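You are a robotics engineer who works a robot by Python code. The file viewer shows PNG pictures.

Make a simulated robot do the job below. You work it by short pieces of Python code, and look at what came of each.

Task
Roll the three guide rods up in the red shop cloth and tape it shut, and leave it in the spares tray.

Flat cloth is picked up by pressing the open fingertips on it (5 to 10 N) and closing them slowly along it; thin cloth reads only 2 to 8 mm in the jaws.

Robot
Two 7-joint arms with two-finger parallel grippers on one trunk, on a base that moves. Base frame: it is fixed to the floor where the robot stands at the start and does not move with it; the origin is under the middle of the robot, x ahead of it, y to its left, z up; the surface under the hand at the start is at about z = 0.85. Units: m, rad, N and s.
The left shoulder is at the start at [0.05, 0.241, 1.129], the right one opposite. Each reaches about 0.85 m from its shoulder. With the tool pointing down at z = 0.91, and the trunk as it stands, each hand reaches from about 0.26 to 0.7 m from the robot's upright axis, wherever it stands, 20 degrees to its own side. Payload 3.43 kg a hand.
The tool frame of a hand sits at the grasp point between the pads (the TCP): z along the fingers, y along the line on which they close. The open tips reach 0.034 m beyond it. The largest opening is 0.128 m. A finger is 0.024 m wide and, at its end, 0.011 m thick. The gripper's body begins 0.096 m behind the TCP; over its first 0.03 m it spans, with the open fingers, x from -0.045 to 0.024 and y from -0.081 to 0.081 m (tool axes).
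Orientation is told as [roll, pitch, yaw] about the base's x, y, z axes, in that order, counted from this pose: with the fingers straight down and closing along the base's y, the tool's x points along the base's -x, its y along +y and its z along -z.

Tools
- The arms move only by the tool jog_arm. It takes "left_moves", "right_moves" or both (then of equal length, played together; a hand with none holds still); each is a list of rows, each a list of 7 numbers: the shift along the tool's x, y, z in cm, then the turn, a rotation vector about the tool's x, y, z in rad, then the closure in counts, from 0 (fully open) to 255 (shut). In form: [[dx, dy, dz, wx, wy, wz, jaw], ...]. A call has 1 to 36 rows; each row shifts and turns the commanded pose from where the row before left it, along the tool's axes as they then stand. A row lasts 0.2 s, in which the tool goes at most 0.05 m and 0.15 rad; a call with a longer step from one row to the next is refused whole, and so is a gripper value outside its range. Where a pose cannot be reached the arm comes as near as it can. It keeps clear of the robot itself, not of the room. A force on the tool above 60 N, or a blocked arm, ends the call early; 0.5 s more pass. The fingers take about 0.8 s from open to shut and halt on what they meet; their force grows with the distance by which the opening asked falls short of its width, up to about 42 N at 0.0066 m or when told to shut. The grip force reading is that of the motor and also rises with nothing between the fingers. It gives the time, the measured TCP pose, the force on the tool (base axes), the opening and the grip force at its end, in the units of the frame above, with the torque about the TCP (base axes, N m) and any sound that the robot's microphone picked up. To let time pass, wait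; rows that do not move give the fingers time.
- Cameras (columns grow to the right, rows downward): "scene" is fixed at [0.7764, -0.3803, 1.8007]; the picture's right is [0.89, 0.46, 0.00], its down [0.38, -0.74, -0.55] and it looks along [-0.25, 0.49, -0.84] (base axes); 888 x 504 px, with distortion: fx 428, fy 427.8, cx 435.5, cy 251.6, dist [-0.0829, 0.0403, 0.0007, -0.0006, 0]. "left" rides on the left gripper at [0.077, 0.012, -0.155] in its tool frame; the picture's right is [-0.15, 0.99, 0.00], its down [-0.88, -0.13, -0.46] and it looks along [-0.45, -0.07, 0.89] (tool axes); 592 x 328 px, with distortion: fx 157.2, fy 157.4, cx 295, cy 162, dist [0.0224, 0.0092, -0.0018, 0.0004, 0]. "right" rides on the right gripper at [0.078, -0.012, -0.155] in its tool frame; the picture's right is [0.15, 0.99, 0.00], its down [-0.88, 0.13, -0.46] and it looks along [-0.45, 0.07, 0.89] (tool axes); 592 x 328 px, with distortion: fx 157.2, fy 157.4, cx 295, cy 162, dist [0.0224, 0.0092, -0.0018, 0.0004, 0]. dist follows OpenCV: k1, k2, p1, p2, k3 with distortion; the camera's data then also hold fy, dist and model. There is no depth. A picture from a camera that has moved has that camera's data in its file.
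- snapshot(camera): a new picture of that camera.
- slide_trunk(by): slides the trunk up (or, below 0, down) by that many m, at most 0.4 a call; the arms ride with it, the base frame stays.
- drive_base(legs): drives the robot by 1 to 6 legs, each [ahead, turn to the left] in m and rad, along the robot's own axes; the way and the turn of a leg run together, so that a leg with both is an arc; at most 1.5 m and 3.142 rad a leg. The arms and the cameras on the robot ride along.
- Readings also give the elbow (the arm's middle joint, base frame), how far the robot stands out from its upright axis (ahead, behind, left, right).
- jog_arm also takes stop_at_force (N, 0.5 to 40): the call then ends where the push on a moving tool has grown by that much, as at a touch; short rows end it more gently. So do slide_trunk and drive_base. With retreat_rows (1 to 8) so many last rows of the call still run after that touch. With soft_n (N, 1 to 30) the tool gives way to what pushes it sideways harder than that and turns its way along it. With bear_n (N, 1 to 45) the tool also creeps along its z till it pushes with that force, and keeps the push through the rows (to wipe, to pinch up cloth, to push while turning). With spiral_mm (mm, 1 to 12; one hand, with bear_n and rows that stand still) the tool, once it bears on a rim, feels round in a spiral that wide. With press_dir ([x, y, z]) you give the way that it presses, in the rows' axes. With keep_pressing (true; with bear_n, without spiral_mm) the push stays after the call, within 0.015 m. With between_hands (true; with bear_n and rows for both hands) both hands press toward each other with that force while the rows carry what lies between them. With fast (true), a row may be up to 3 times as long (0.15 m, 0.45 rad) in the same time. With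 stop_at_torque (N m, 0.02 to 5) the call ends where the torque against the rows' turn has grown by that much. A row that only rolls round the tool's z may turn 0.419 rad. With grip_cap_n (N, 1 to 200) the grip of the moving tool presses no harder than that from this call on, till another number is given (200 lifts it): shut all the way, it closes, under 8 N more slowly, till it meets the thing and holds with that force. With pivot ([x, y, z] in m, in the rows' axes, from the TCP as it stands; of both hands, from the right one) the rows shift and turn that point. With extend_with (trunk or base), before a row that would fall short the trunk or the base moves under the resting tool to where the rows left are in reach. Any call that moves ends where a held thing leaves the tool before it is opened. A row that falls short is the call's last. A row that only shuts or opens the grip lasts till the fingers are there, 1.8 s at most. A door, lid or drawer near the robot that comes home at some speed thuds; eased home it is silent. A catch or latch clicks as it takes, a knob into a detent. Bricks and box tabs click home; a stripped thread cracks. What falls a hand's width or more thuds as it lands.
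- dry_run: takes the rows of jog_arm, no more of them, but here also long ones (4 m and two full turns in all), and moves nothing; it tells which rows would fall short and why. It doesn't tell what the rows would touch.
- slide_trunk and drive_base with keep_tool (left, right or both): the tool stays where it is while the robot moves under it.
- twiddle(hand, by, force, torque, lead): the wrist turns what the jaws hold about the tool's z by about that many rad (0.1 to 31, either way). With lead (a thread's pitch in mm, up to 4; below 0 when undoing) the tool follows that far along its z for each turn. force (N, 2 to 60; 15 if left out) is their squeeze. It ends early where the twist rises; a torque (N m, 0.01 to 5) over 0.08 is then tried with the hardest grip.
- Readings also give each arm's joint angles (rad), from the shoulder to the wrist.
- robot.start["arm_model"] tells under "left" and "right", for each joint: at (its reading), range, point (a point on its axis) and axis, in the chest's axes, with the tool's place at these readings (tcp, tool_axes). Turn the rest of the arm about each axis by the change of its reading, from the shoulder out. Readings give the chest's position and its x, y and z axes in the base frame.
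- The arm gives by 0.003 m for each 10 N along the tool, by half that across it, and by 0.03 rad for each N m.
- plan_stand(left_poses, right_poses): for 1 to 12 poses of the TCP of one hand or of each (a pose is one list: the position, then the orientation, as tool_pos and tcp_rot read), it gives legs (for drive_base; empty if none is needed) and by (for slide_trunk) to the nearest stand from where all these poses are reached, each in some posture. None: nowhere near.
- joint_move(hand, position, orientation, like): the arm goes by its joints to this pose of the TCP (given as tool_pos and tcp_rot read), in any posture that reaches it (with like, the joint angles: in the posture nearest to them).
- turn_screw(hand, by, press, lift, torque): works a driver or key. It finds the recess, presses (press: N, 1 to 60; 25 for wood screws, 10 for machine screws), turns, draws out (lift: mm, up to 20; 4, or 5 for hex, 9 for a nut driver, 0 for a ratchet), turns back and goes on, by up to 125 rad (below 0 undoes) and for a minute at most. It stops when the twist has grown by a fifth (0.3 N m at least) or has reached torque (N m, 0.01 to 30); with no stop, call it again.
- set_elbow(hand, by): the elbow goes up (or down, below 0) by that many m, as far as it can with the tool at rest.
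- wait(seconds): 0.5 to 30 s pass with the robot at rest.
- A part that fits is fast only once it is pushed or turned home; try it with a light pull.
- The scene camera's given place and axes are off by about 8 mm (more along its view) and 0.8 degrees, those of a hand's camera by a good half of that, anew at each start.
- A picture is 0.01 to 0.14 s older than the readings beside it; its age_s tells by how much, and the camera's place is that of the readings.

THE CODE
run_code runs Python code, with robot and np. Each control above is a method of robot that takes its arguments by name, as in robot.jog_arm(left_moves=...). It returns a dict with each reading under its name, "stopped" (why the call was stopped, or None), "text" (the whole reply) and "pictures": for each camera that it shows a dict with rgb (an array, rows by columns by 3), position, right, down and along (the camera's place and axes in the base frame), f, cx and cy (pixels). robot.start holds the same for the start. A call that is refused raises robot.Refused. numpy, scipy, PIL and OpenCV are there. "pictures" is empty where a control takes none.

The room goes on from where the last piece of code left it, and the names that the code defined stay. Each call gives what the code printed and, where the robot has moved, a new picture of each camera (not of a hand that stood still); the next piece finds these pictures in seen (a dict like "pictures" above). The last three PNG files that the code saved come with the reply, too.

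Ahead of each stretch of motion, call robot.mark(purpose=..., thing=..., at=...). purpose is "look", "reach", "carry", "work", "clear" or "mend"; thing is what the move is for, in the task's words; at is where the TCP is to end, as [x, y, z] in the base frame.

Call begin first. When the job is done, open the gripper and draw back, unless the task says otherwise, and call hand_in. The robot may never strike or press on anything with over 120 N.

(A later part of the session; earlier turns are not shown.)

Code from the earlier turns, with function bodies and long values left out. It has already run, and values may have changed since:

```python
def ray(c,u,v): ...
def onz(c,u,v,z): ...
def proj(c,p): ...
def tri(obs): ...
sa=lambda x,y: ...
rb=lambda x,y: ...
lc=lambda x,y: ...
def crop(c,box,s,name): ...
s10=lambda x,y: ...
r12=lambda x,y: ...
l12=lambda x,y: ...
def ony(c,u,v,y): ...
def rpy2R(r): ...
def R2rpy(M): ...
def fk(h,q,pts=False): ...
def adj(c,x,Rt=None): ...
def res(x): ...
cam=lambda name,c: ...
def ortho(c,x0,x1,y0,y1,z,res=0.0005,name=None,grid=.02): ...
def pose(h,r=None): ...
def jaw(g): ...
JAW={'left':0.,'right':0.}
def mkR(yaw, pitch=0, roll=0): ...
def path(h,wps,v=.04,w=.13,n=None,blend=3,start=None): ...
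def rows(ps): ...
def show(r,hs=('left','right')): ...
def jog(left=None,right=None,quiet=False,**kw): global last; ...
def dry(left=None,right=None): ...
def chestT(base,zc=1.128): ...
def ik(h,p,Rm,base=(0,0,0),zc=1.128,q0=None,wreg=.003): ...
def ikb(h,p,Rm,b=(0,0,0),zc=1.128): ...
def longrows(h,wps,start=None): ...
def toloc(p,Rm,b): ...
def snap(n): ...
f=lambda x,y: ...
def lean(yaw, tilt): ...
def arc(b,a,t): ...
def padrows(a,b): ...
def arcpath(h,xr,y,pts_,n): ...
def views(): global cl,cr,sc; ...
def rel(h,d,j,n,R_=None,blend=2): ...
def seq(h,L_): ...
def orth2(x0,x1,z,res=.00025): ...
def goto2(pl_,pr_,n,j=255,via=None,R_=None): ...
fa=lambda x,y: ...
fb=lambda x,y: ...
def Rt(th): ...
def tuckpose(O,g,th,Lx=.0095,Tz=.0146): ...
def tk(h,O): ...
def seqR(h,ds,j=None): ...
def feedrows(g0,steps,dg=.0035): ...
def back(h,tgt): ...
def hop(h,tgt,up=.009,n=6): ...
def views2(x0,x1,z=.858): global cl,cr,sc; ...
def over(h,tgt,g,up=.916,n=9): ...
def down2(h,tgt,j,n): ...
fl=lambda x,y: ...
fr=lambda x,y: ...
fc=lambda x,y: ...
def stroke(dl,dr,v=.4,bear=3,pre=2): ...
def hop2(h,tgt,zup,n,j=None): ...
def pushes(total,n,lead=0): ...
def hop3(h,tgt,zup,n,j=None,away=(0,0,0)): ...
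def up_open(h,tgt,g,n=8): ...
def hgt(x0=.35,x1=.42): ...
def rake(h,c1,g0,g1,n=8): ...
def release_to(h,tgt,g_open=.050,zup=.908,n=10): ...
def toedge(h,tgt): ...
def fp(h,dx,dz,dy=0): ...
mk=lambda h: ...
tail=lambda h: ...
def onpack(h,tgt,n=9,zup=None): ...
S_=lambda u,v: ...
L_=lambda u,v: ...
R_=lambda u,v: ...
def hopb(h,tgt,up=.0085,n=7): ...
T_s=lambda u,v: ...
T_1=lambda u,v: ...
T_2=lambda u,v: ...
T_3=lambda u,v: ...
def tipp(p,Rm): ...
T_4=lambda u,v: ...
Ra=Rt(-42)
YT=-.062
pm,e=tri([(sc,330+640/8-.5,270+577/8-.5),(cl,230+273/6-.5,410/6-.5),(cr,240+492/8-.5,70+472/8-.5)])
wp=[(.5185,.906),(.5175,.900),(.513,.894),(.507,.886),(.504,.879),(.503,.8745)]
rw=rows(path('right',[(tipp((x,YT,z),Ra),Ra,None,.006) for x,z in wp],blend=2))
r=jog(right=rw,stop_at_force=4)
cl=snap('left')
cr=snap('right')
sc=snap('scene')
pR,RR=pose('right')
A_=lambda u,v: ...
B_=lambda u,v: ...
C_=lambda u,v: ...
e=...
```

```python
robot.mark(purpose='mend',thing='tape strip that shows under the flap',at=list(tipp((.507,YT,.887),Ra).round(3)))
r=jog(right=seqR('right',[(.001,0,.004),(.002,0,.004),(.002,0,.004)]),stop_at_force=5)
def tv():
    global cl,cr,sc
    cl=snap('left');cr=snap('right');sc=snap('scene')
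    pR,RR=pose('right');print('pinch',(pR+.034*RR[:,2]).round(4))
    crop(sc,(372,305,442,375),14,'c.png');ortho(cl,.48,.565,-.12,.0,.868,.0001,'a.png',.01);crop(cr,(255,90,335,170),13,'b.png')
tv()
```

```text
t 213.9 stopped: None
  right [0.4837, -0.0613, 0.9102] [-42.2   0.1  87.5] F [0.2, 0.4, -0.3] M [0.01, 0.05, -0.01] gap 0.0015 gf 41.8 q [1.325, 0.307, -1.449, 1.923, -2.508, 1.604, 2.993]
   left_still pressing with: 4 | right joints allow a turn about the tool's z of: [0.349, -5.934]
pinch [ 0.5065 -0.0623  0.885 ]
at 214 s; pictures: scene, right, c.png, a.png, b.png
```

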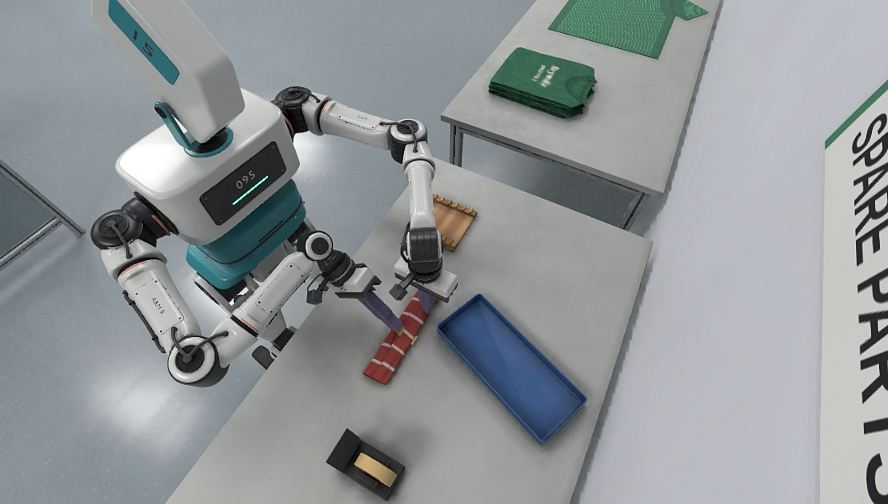

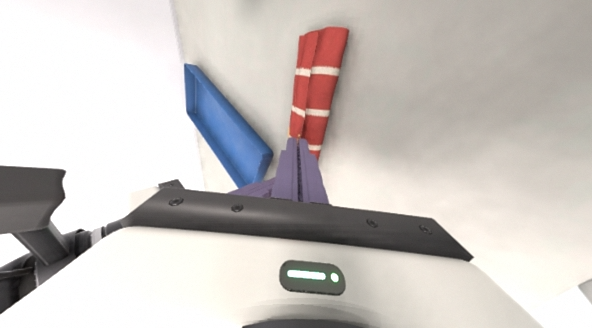

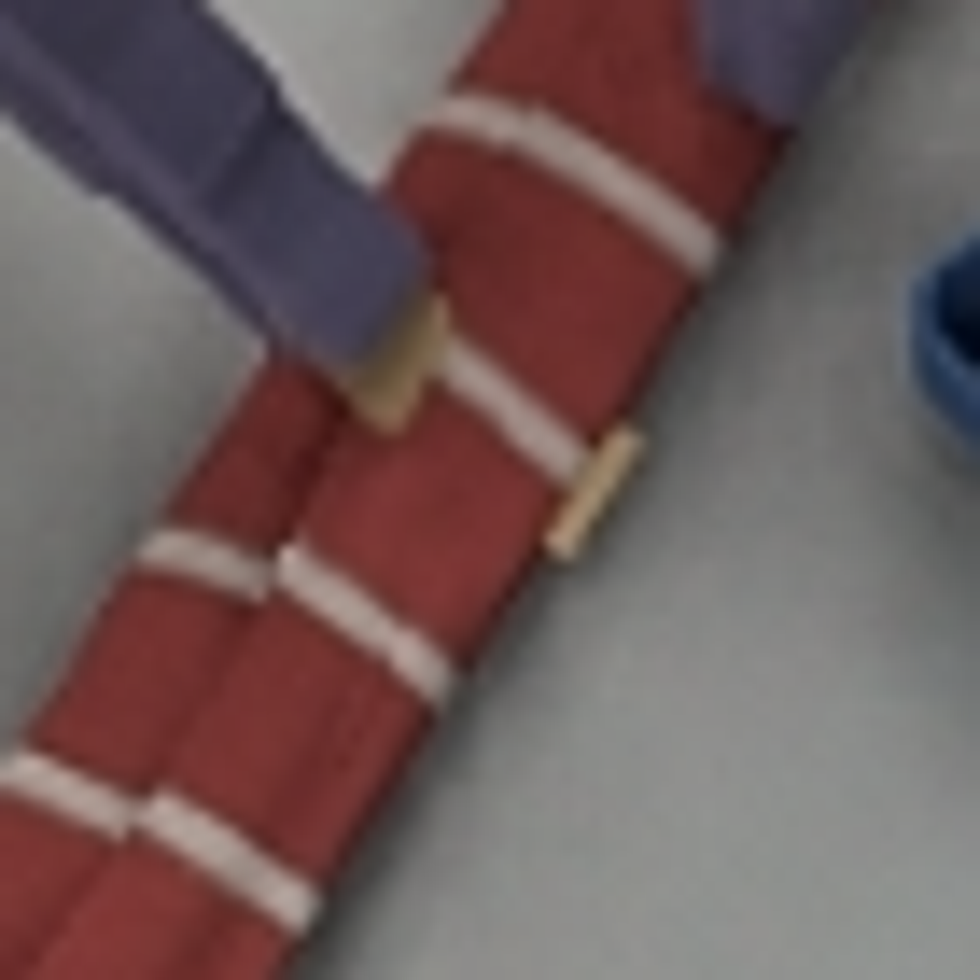

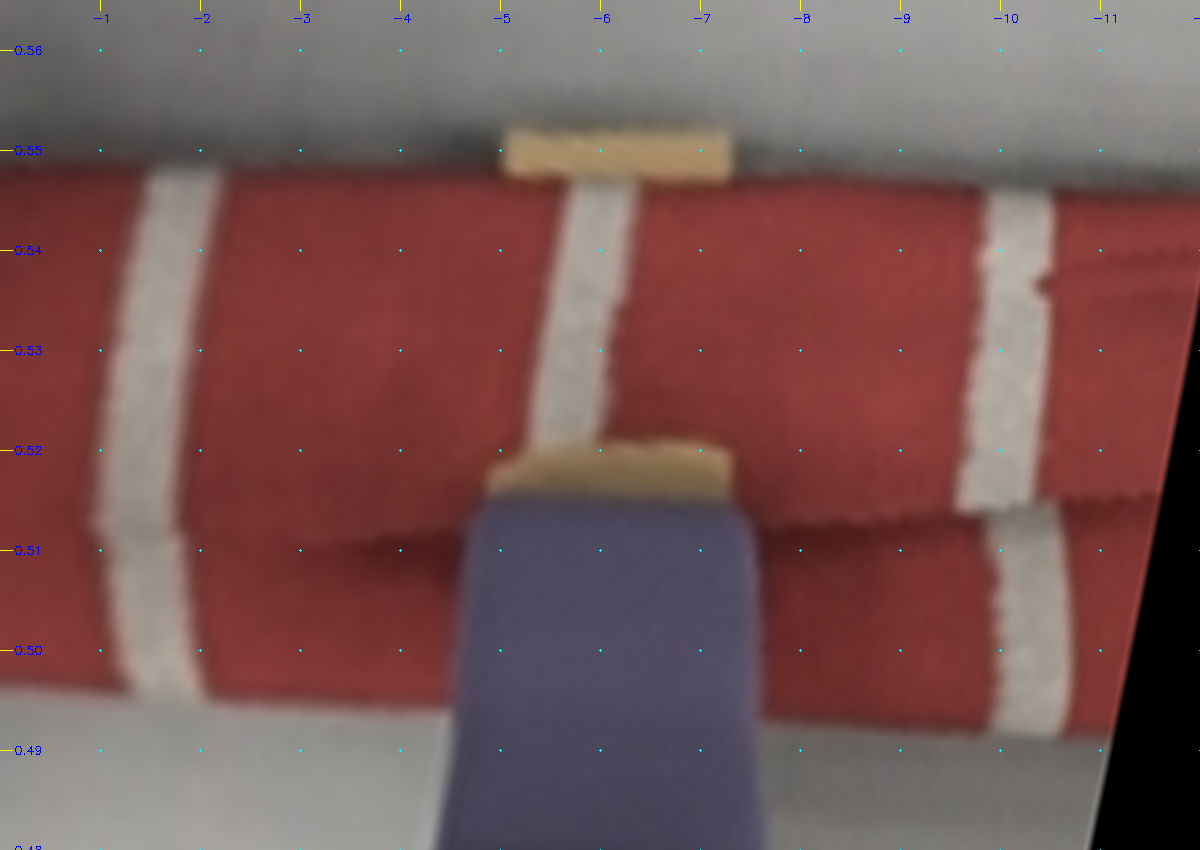

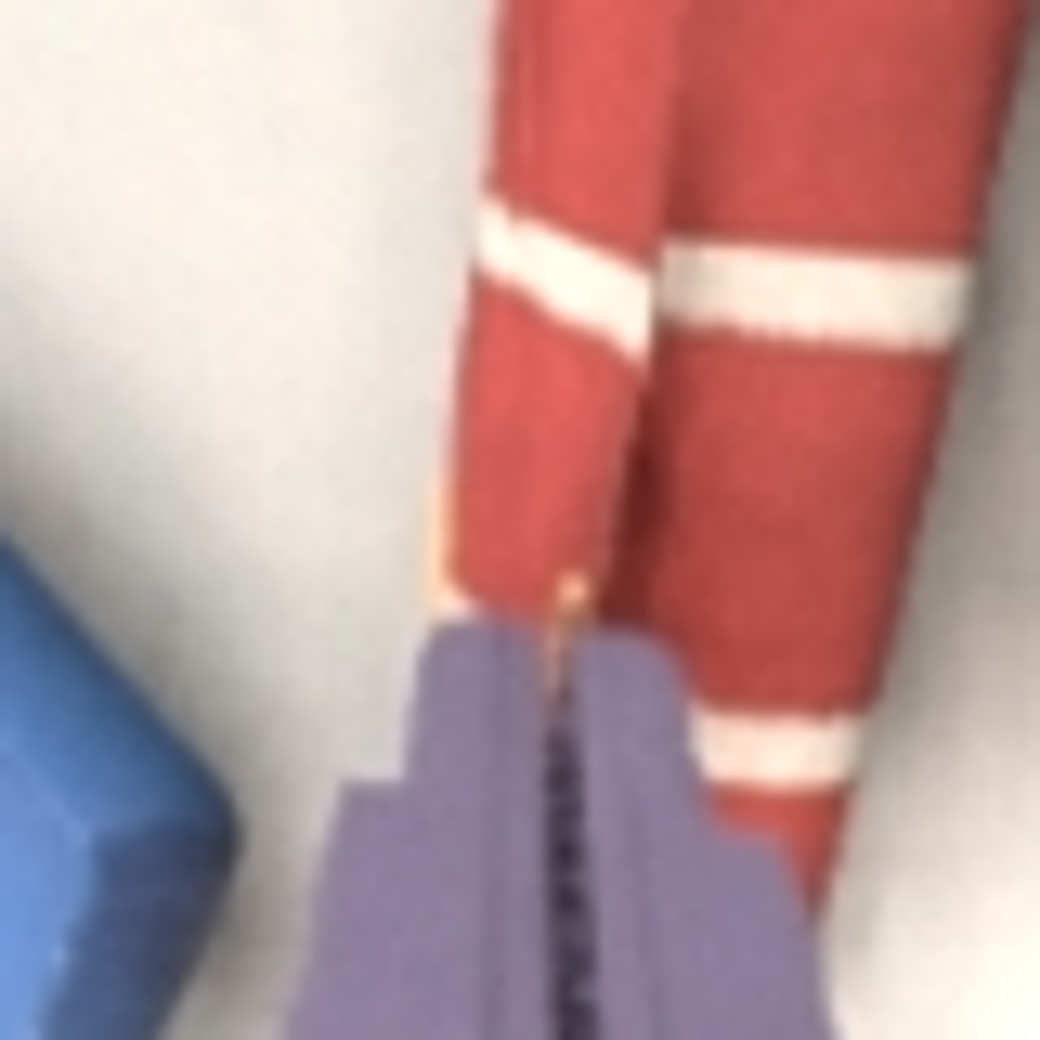

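```python
prev=ortho(cl,.48,.565,-.12,.0,.868,.0001,None,.01)
robot.mark(purpose='work',thing='draw the flap snug by the tape strip',at=list(tipp((.501,YT,.886),Ra).round(3)))
r=jog(right=seqR('right',[(-.0025,0,.0005),(-.003,0,.0005),(0,0,0),(0,0,0)]),stop_at_force=3)
tv()
```

```text
t 215.2 stopped: None
  right [0.4803, -0.062, 0.9128] [-42.2   0.1  87.6] F [0.0, 0.2, -0.2] M [0.02, 0.05, -0.01] gap 0.0015 gf 41.9 q [1.323, 0.309, -1.449, 1.943, -2.51, 1.618, 3.002]
   left_mean force: [0.11, -0.09, 3.51] | left_still pressing with: 4 | right_mean force: [-0.02, 0.56, 0.15] | right joints allow a turn about the tool's z of: [0.349, -5.934]
pinch [ 0.5031 -0.063   0.8876]
at 215 s; pictures: scene, right, c.png, a.png, b.png
```

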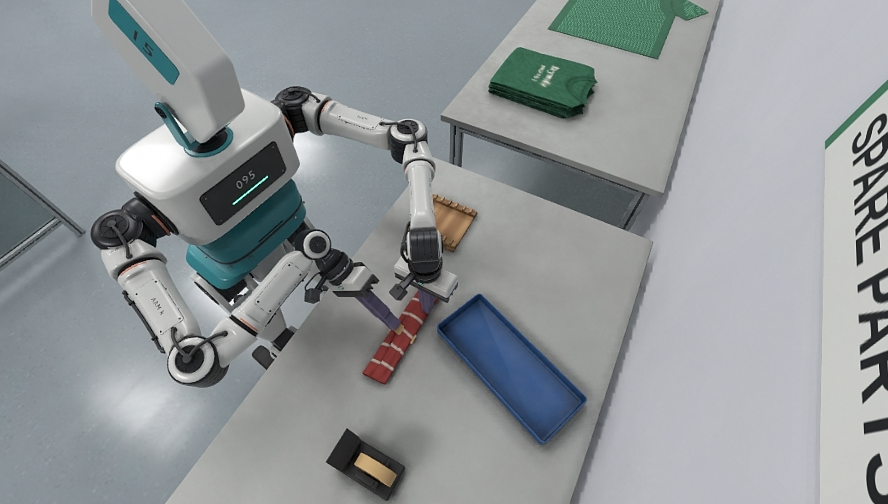

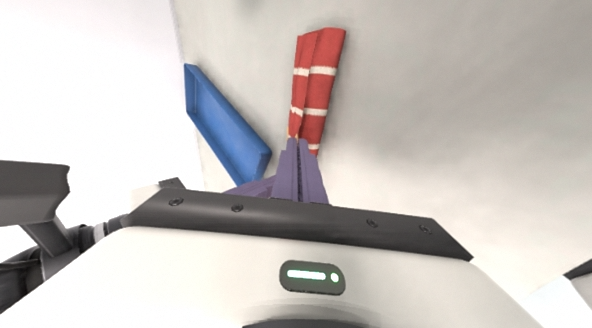

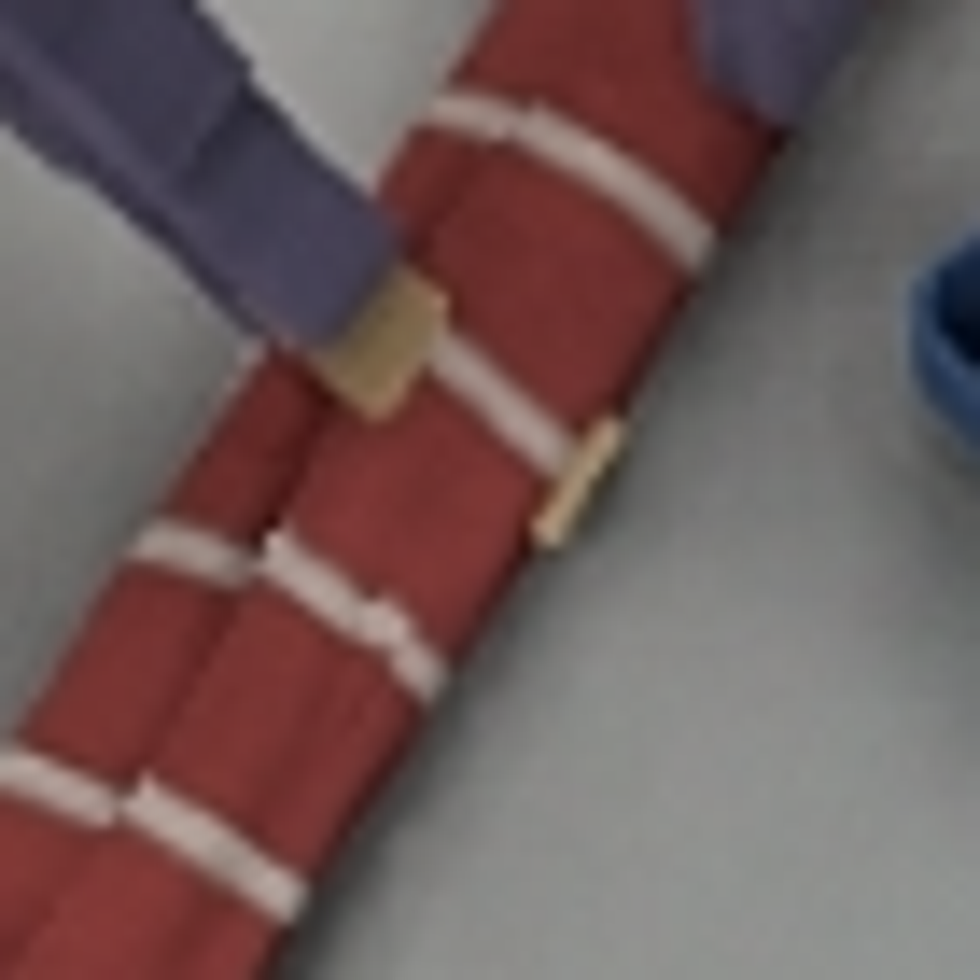

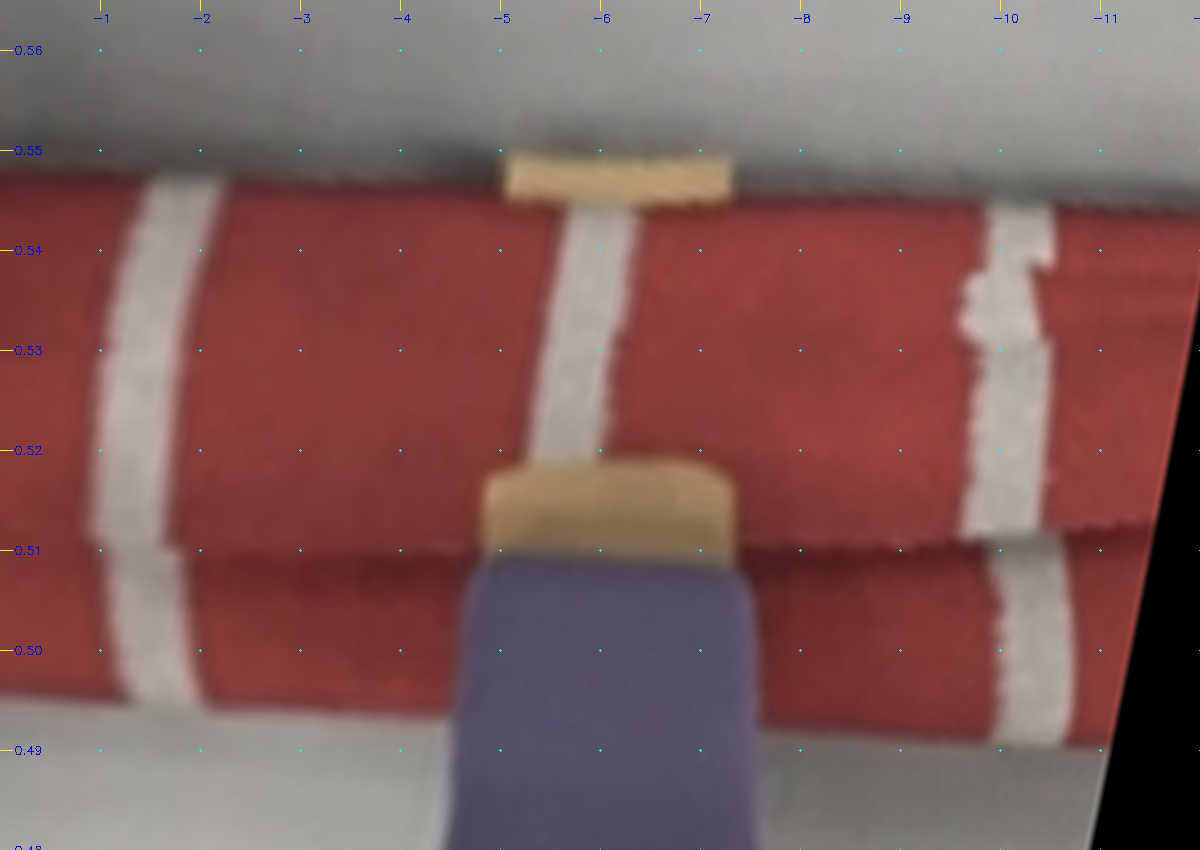

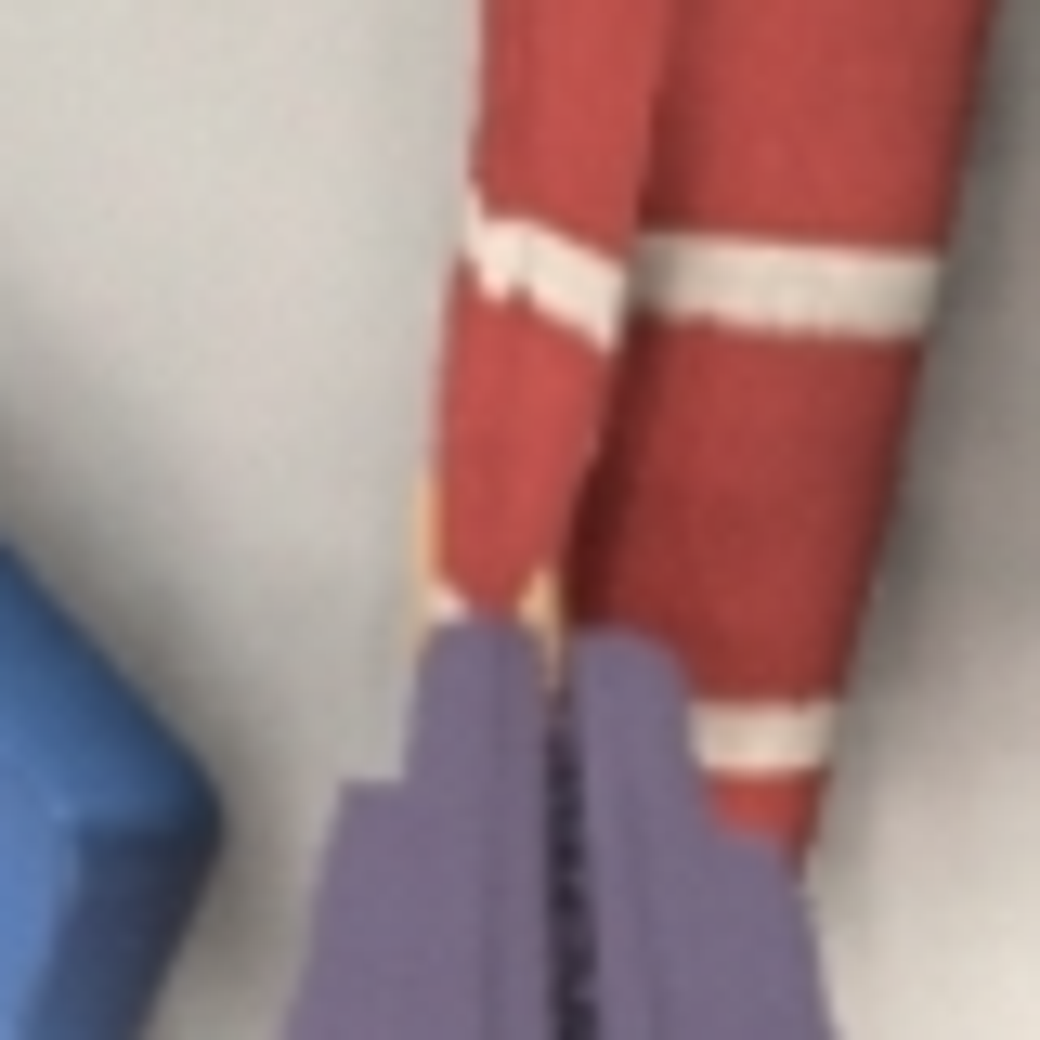

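```python
robot.mark(purpose='work',thing='stick the tape strip down behind the seam',at=list(tipp((.4985,YT,.871),Ra).round(3)))
r=jog(right=seqR('right',[(-.0012,0,-.004),(-.0012,0,-.004),(-.0008,0,-.004),(-.0004,0,-.0025),(0,0,-.0015),(0,0,0),(0,0,0)]),stop_at_force=3)
tv()
```

```text
t 216.8 stopped: None
  right [0.475, -0.062, 0.8962] [-42.2   0.1  87.5] F [-0.1, 0.3, 1.0] M [0.0, 0.02, -0.01] gap 0.0015 gf 41.7 q [1.293, 0.314, -1.473, 1.95, -2.546, 1.604, 3.018]
   left_mean force: [0.0, -0.34, 3.24] | left_still pressing with: 4 | right_mean force: [-0.03, 0.14, 0.4] | right joints allow a turn about the tool's z of: [0.349, -5.411]
pinch [ 0.4978 -0.063   0.871 ]
at 217 s; pictures: scene, right, c.png, a.png, b.png
```

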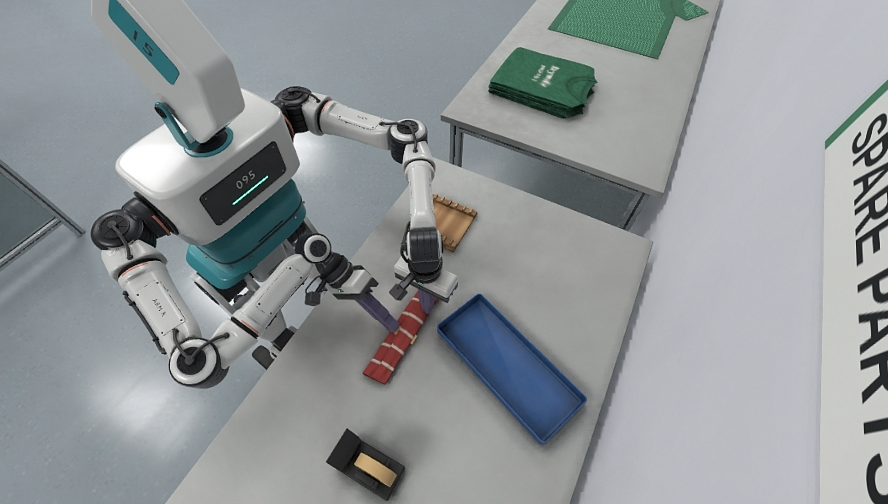

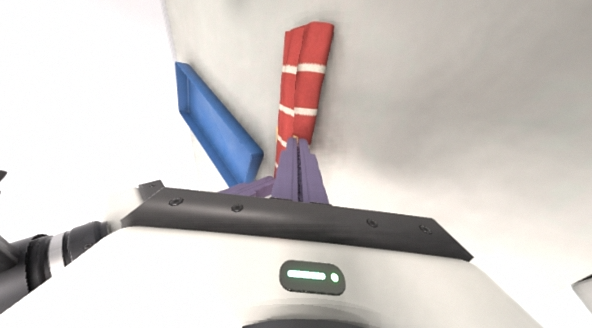

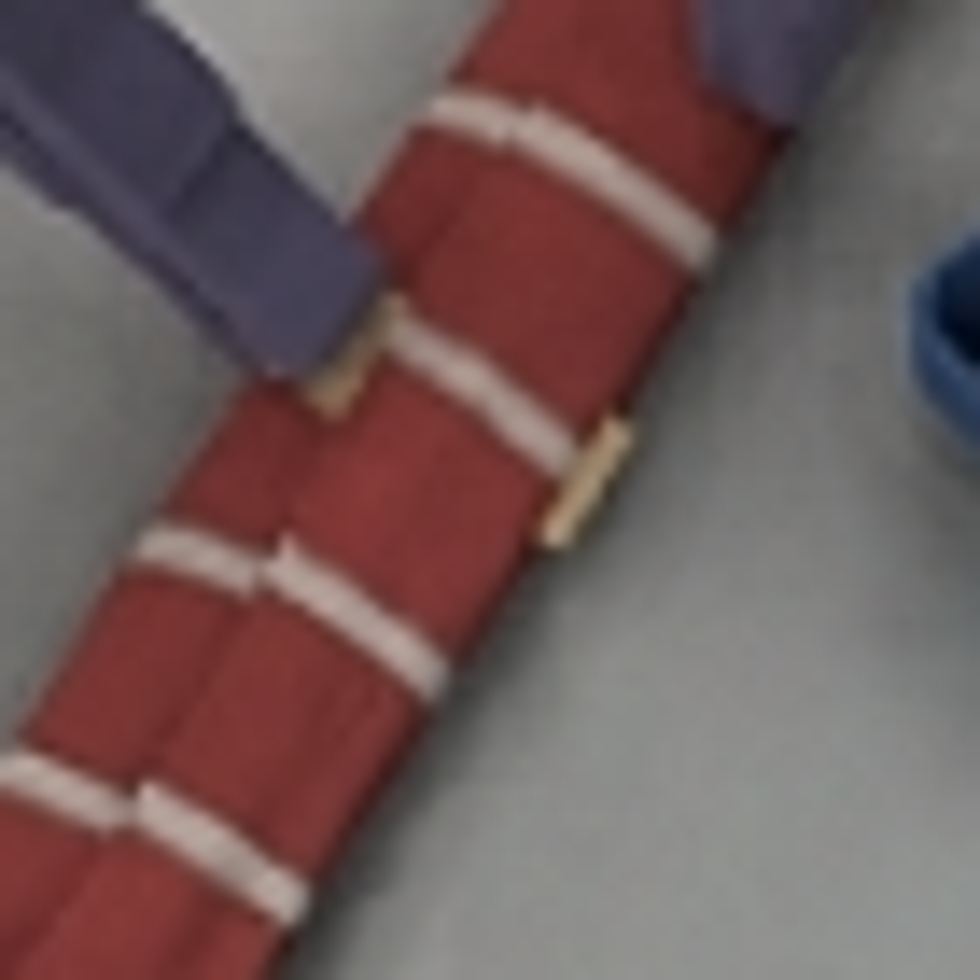

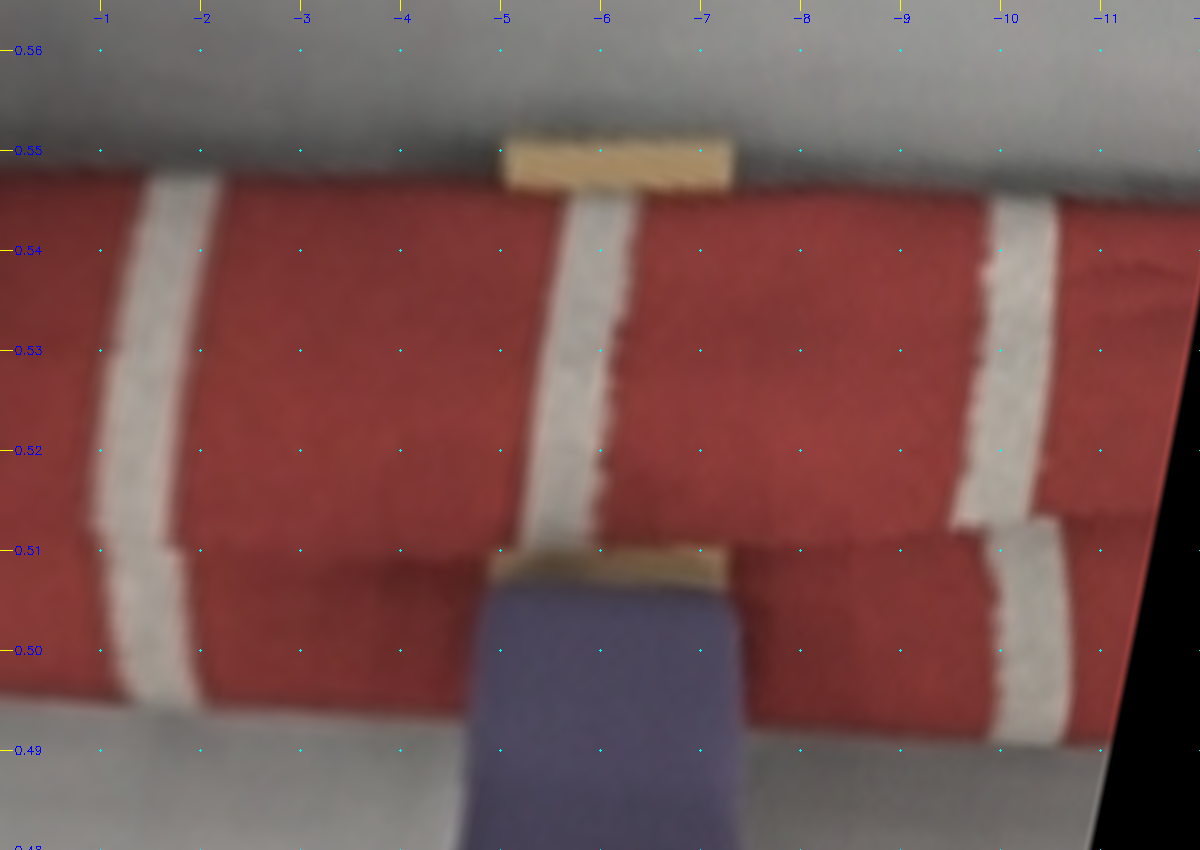

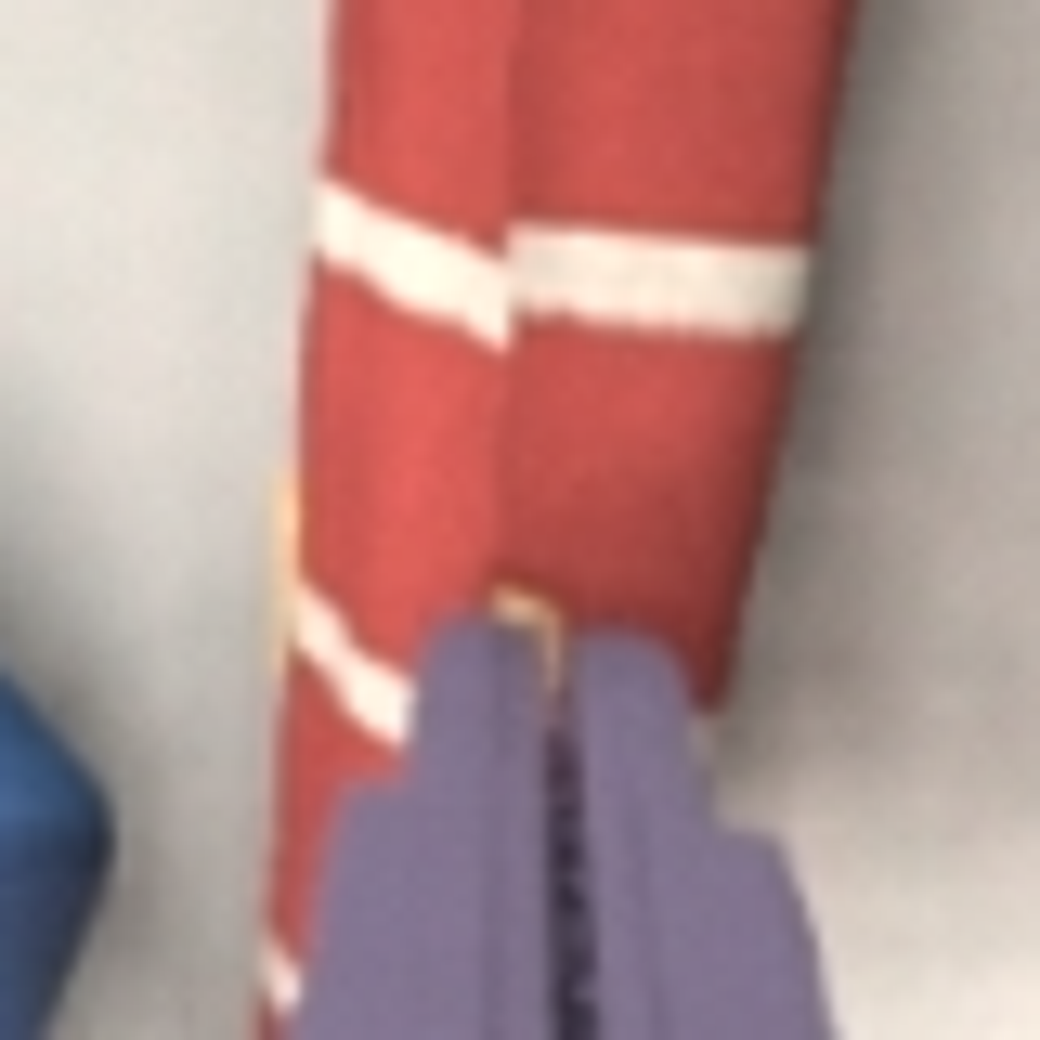

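```python
pR,RR=pose('right');pin=pR+.034*RR[:,2]
robot.mark(purpose='clear',thing='tape strip',at=[0.40,-0.26,0.99])
jo=int(round(jaw(.012)))
JAW['right']=jo
rw=[[0,0,0,0,0,0,jo]]+rows(path('right',[(tipp(pin+[-.010,0,.001],Rt(-41)),Rt(-41),None,.004),(tipp(pin+[-.022,0,.006],Rt(-38)),Rt(-38),None,.006)],blend=2))
dry(right=rw);print(len(rw))
r=jog(right=rw,stop_at_force=3)
tv()
```

```text
every row is in reach
7
t 219.4 stopped: None
  right [0.4565, -0.0615, 0.9048] [-37.6   0.1  87.4] F [0.8, 1.0, 1.1] M [0.0, 0.03, 0.01] gap 0.0126 gf 0.1 q [1.302, 0.311, -1.422, 1.979, -2.443, 1.672, 3.011]
   left_still pressing with: 4 | right joints allow a turn about the tool's z of: [0.349, -6.283]
pinch [ 0.4772 -0.0625  0.8779]
at 219 s; pictures: scene, right, c.png, a.png, b.png
```

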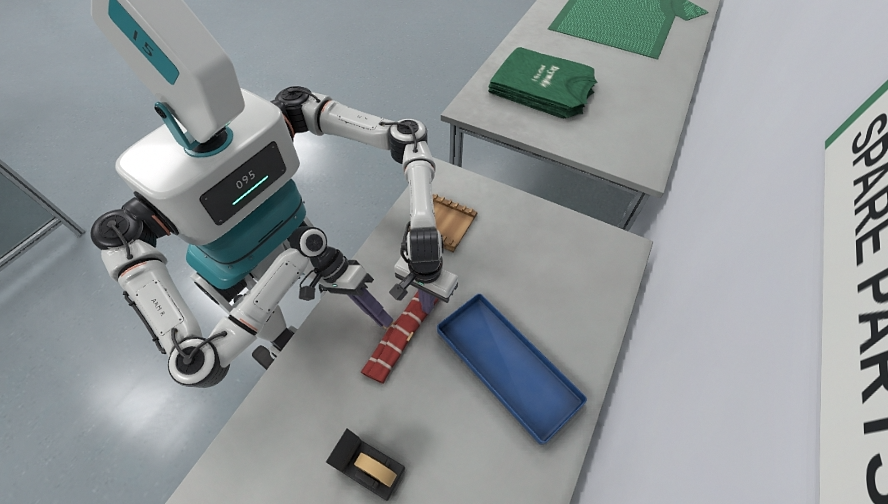

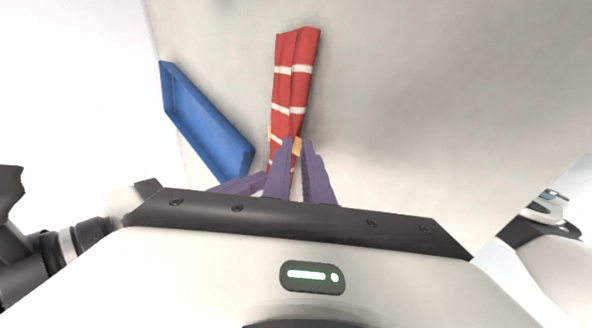

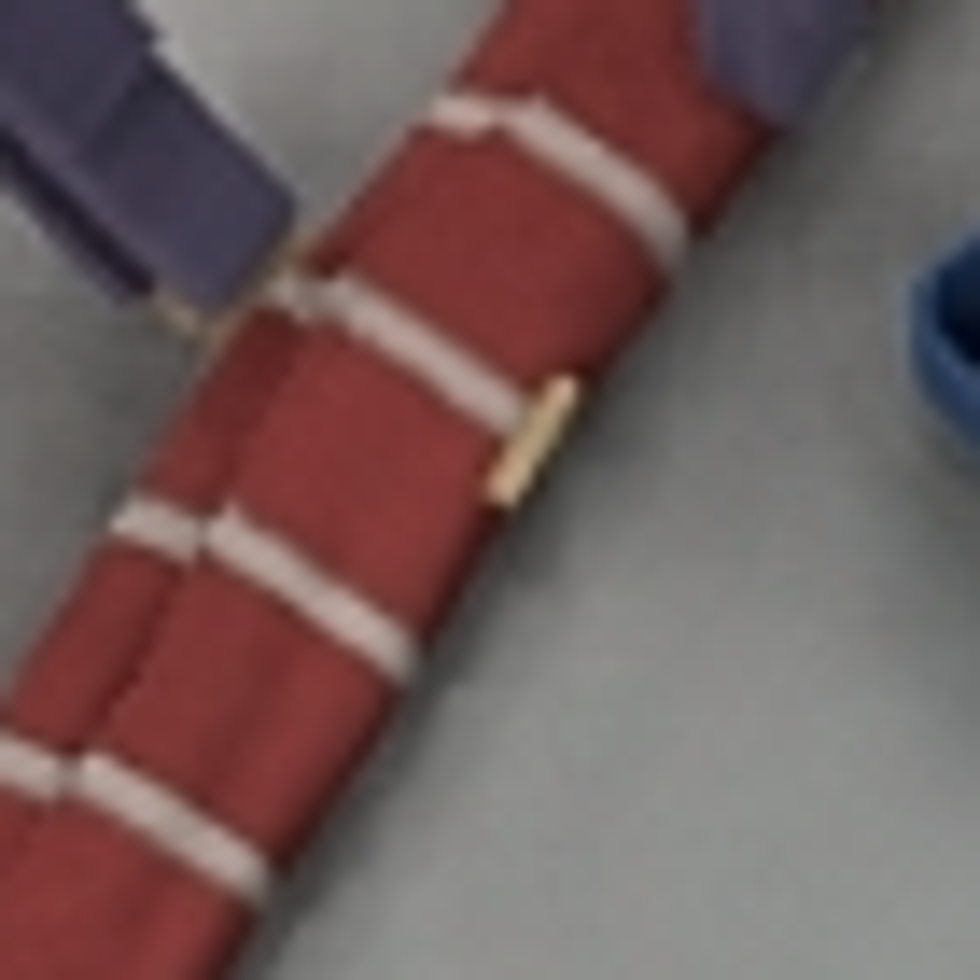

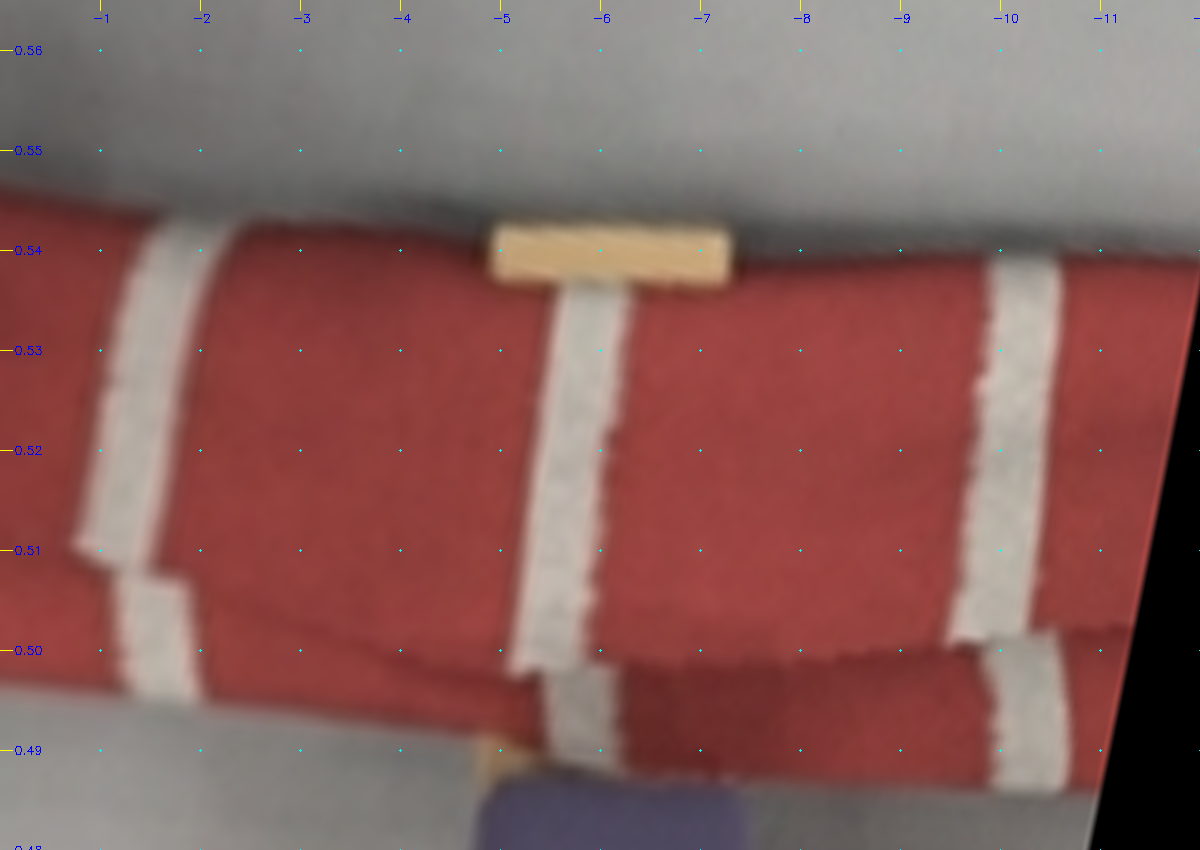

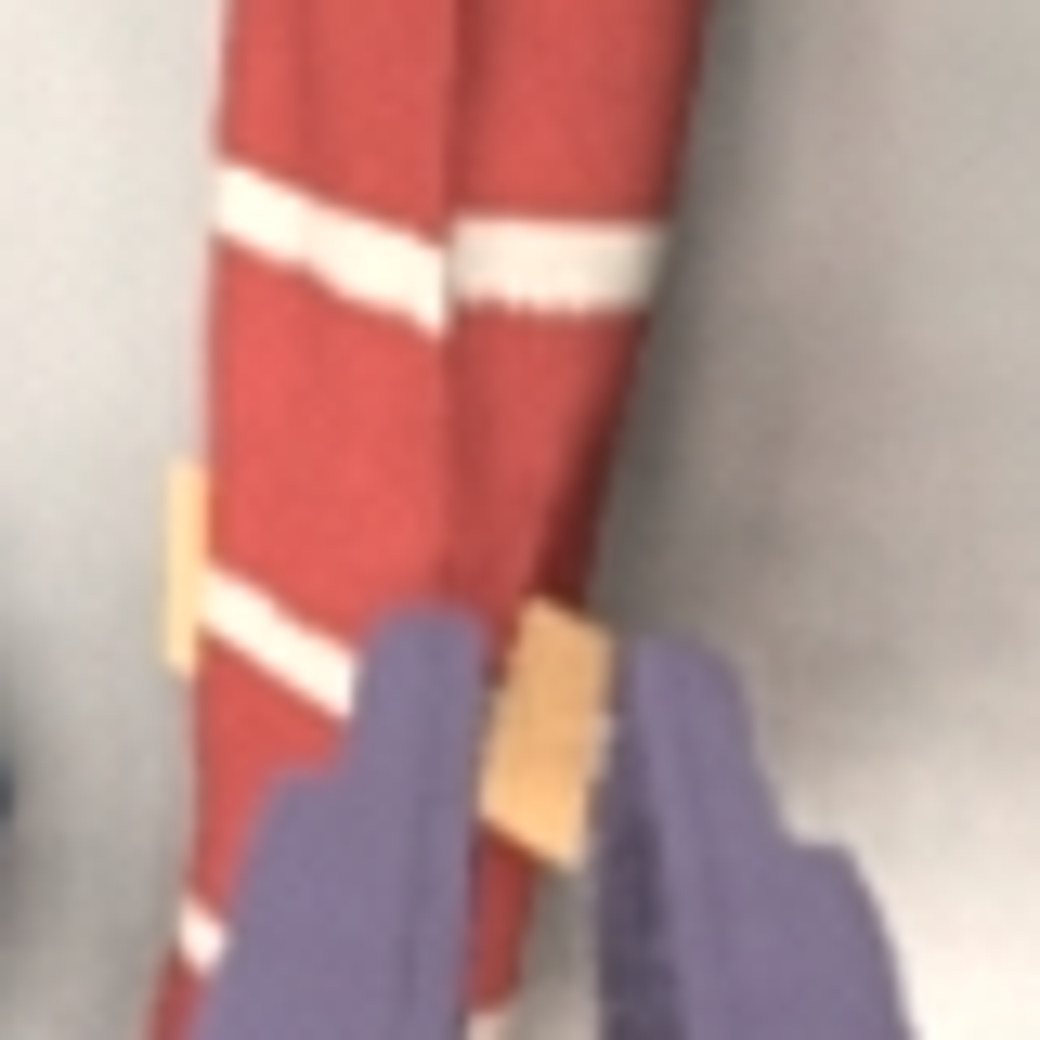

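```python
B_=lambda u,v:(cr,255+u/13-.5,90+v/13-.5)
C_=lambda u,v:(sc,372+u/14-.5,305+v/14-.5)
pR,RR=pose('right')
for nm,o in dict(end_m=[B_(612,635),C_(150,295)],wall_m=[B_(532,597),C_(208,343)],tip_m=[B_(172,462),C_(505,507)],tip_p=[B_(165,665),C_(580,390)]).items():
    p,e=tri(o);print(nm,p.round(4),e,(RR.T@(p-pR)*1000).round(1))
for nm,(u,v) in dict(end_m=(612,635),end_p=(578,868),wall_m=(532,597),wall_p=(482,818)).items():
    o,d=ray(*B_(u,v));y=-.0745 if nm[-1]=='m' else -.0505
    p=o+d*(y-o[1])/d[1];print(nm,'by y',p.round(4),(RR.T@(p-pR)*1000).round(1))
for y in (-.0063,.0063): print('tip',[((proj(cr,pR+RR@[x,y,.034])[0]+.5-[255,90])*13).round() for x in (.012,-.012)])
crop(cr,(280,125,320,170),26,'b.png');crop(sc,(372,310,402,340),34,'c.png');crop(cl,(260,0,380,190),7,'a.png')
```

```text
end_m [ 0.4692 -0.0747  0.8771] [0.0026, 0.0026] [12.5  6.4 30.1]
wall_m [ 0.4812 -0.0757  0.874 ] [0.0017, 0.0017] [13.  -1.2 39.9]
tip_m [ 0.538  -0.0763  0.8684] [0.0013, 0.0013] [ 11.  -42.8  78.9]
tip_p [ 0.5388 -0.0518  0.8674] [0.001, 0.001] [-13.6 -41.9  79.6]
end_m by y [ 0.4742 -0.0745  0.8687] [12.1  7.6 39.7]
end_p by y [ 0.4725 -0.0505  0.8719] [-11.8   7.9  35.5]
wall_m by y [ 0.487  -0.0745  0.8652] [11.5 -0.4 50.3]
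wall_p by y [ 0.4873 -0.0505  0.8693] [-12.5  -2.3  46.5]
tip [array([474., 635.]), array([442., 857.])]
tip [array([602., 653.]), array([563., 874.])]
at 219 s; pictures: b.png, c.png, a.png
```

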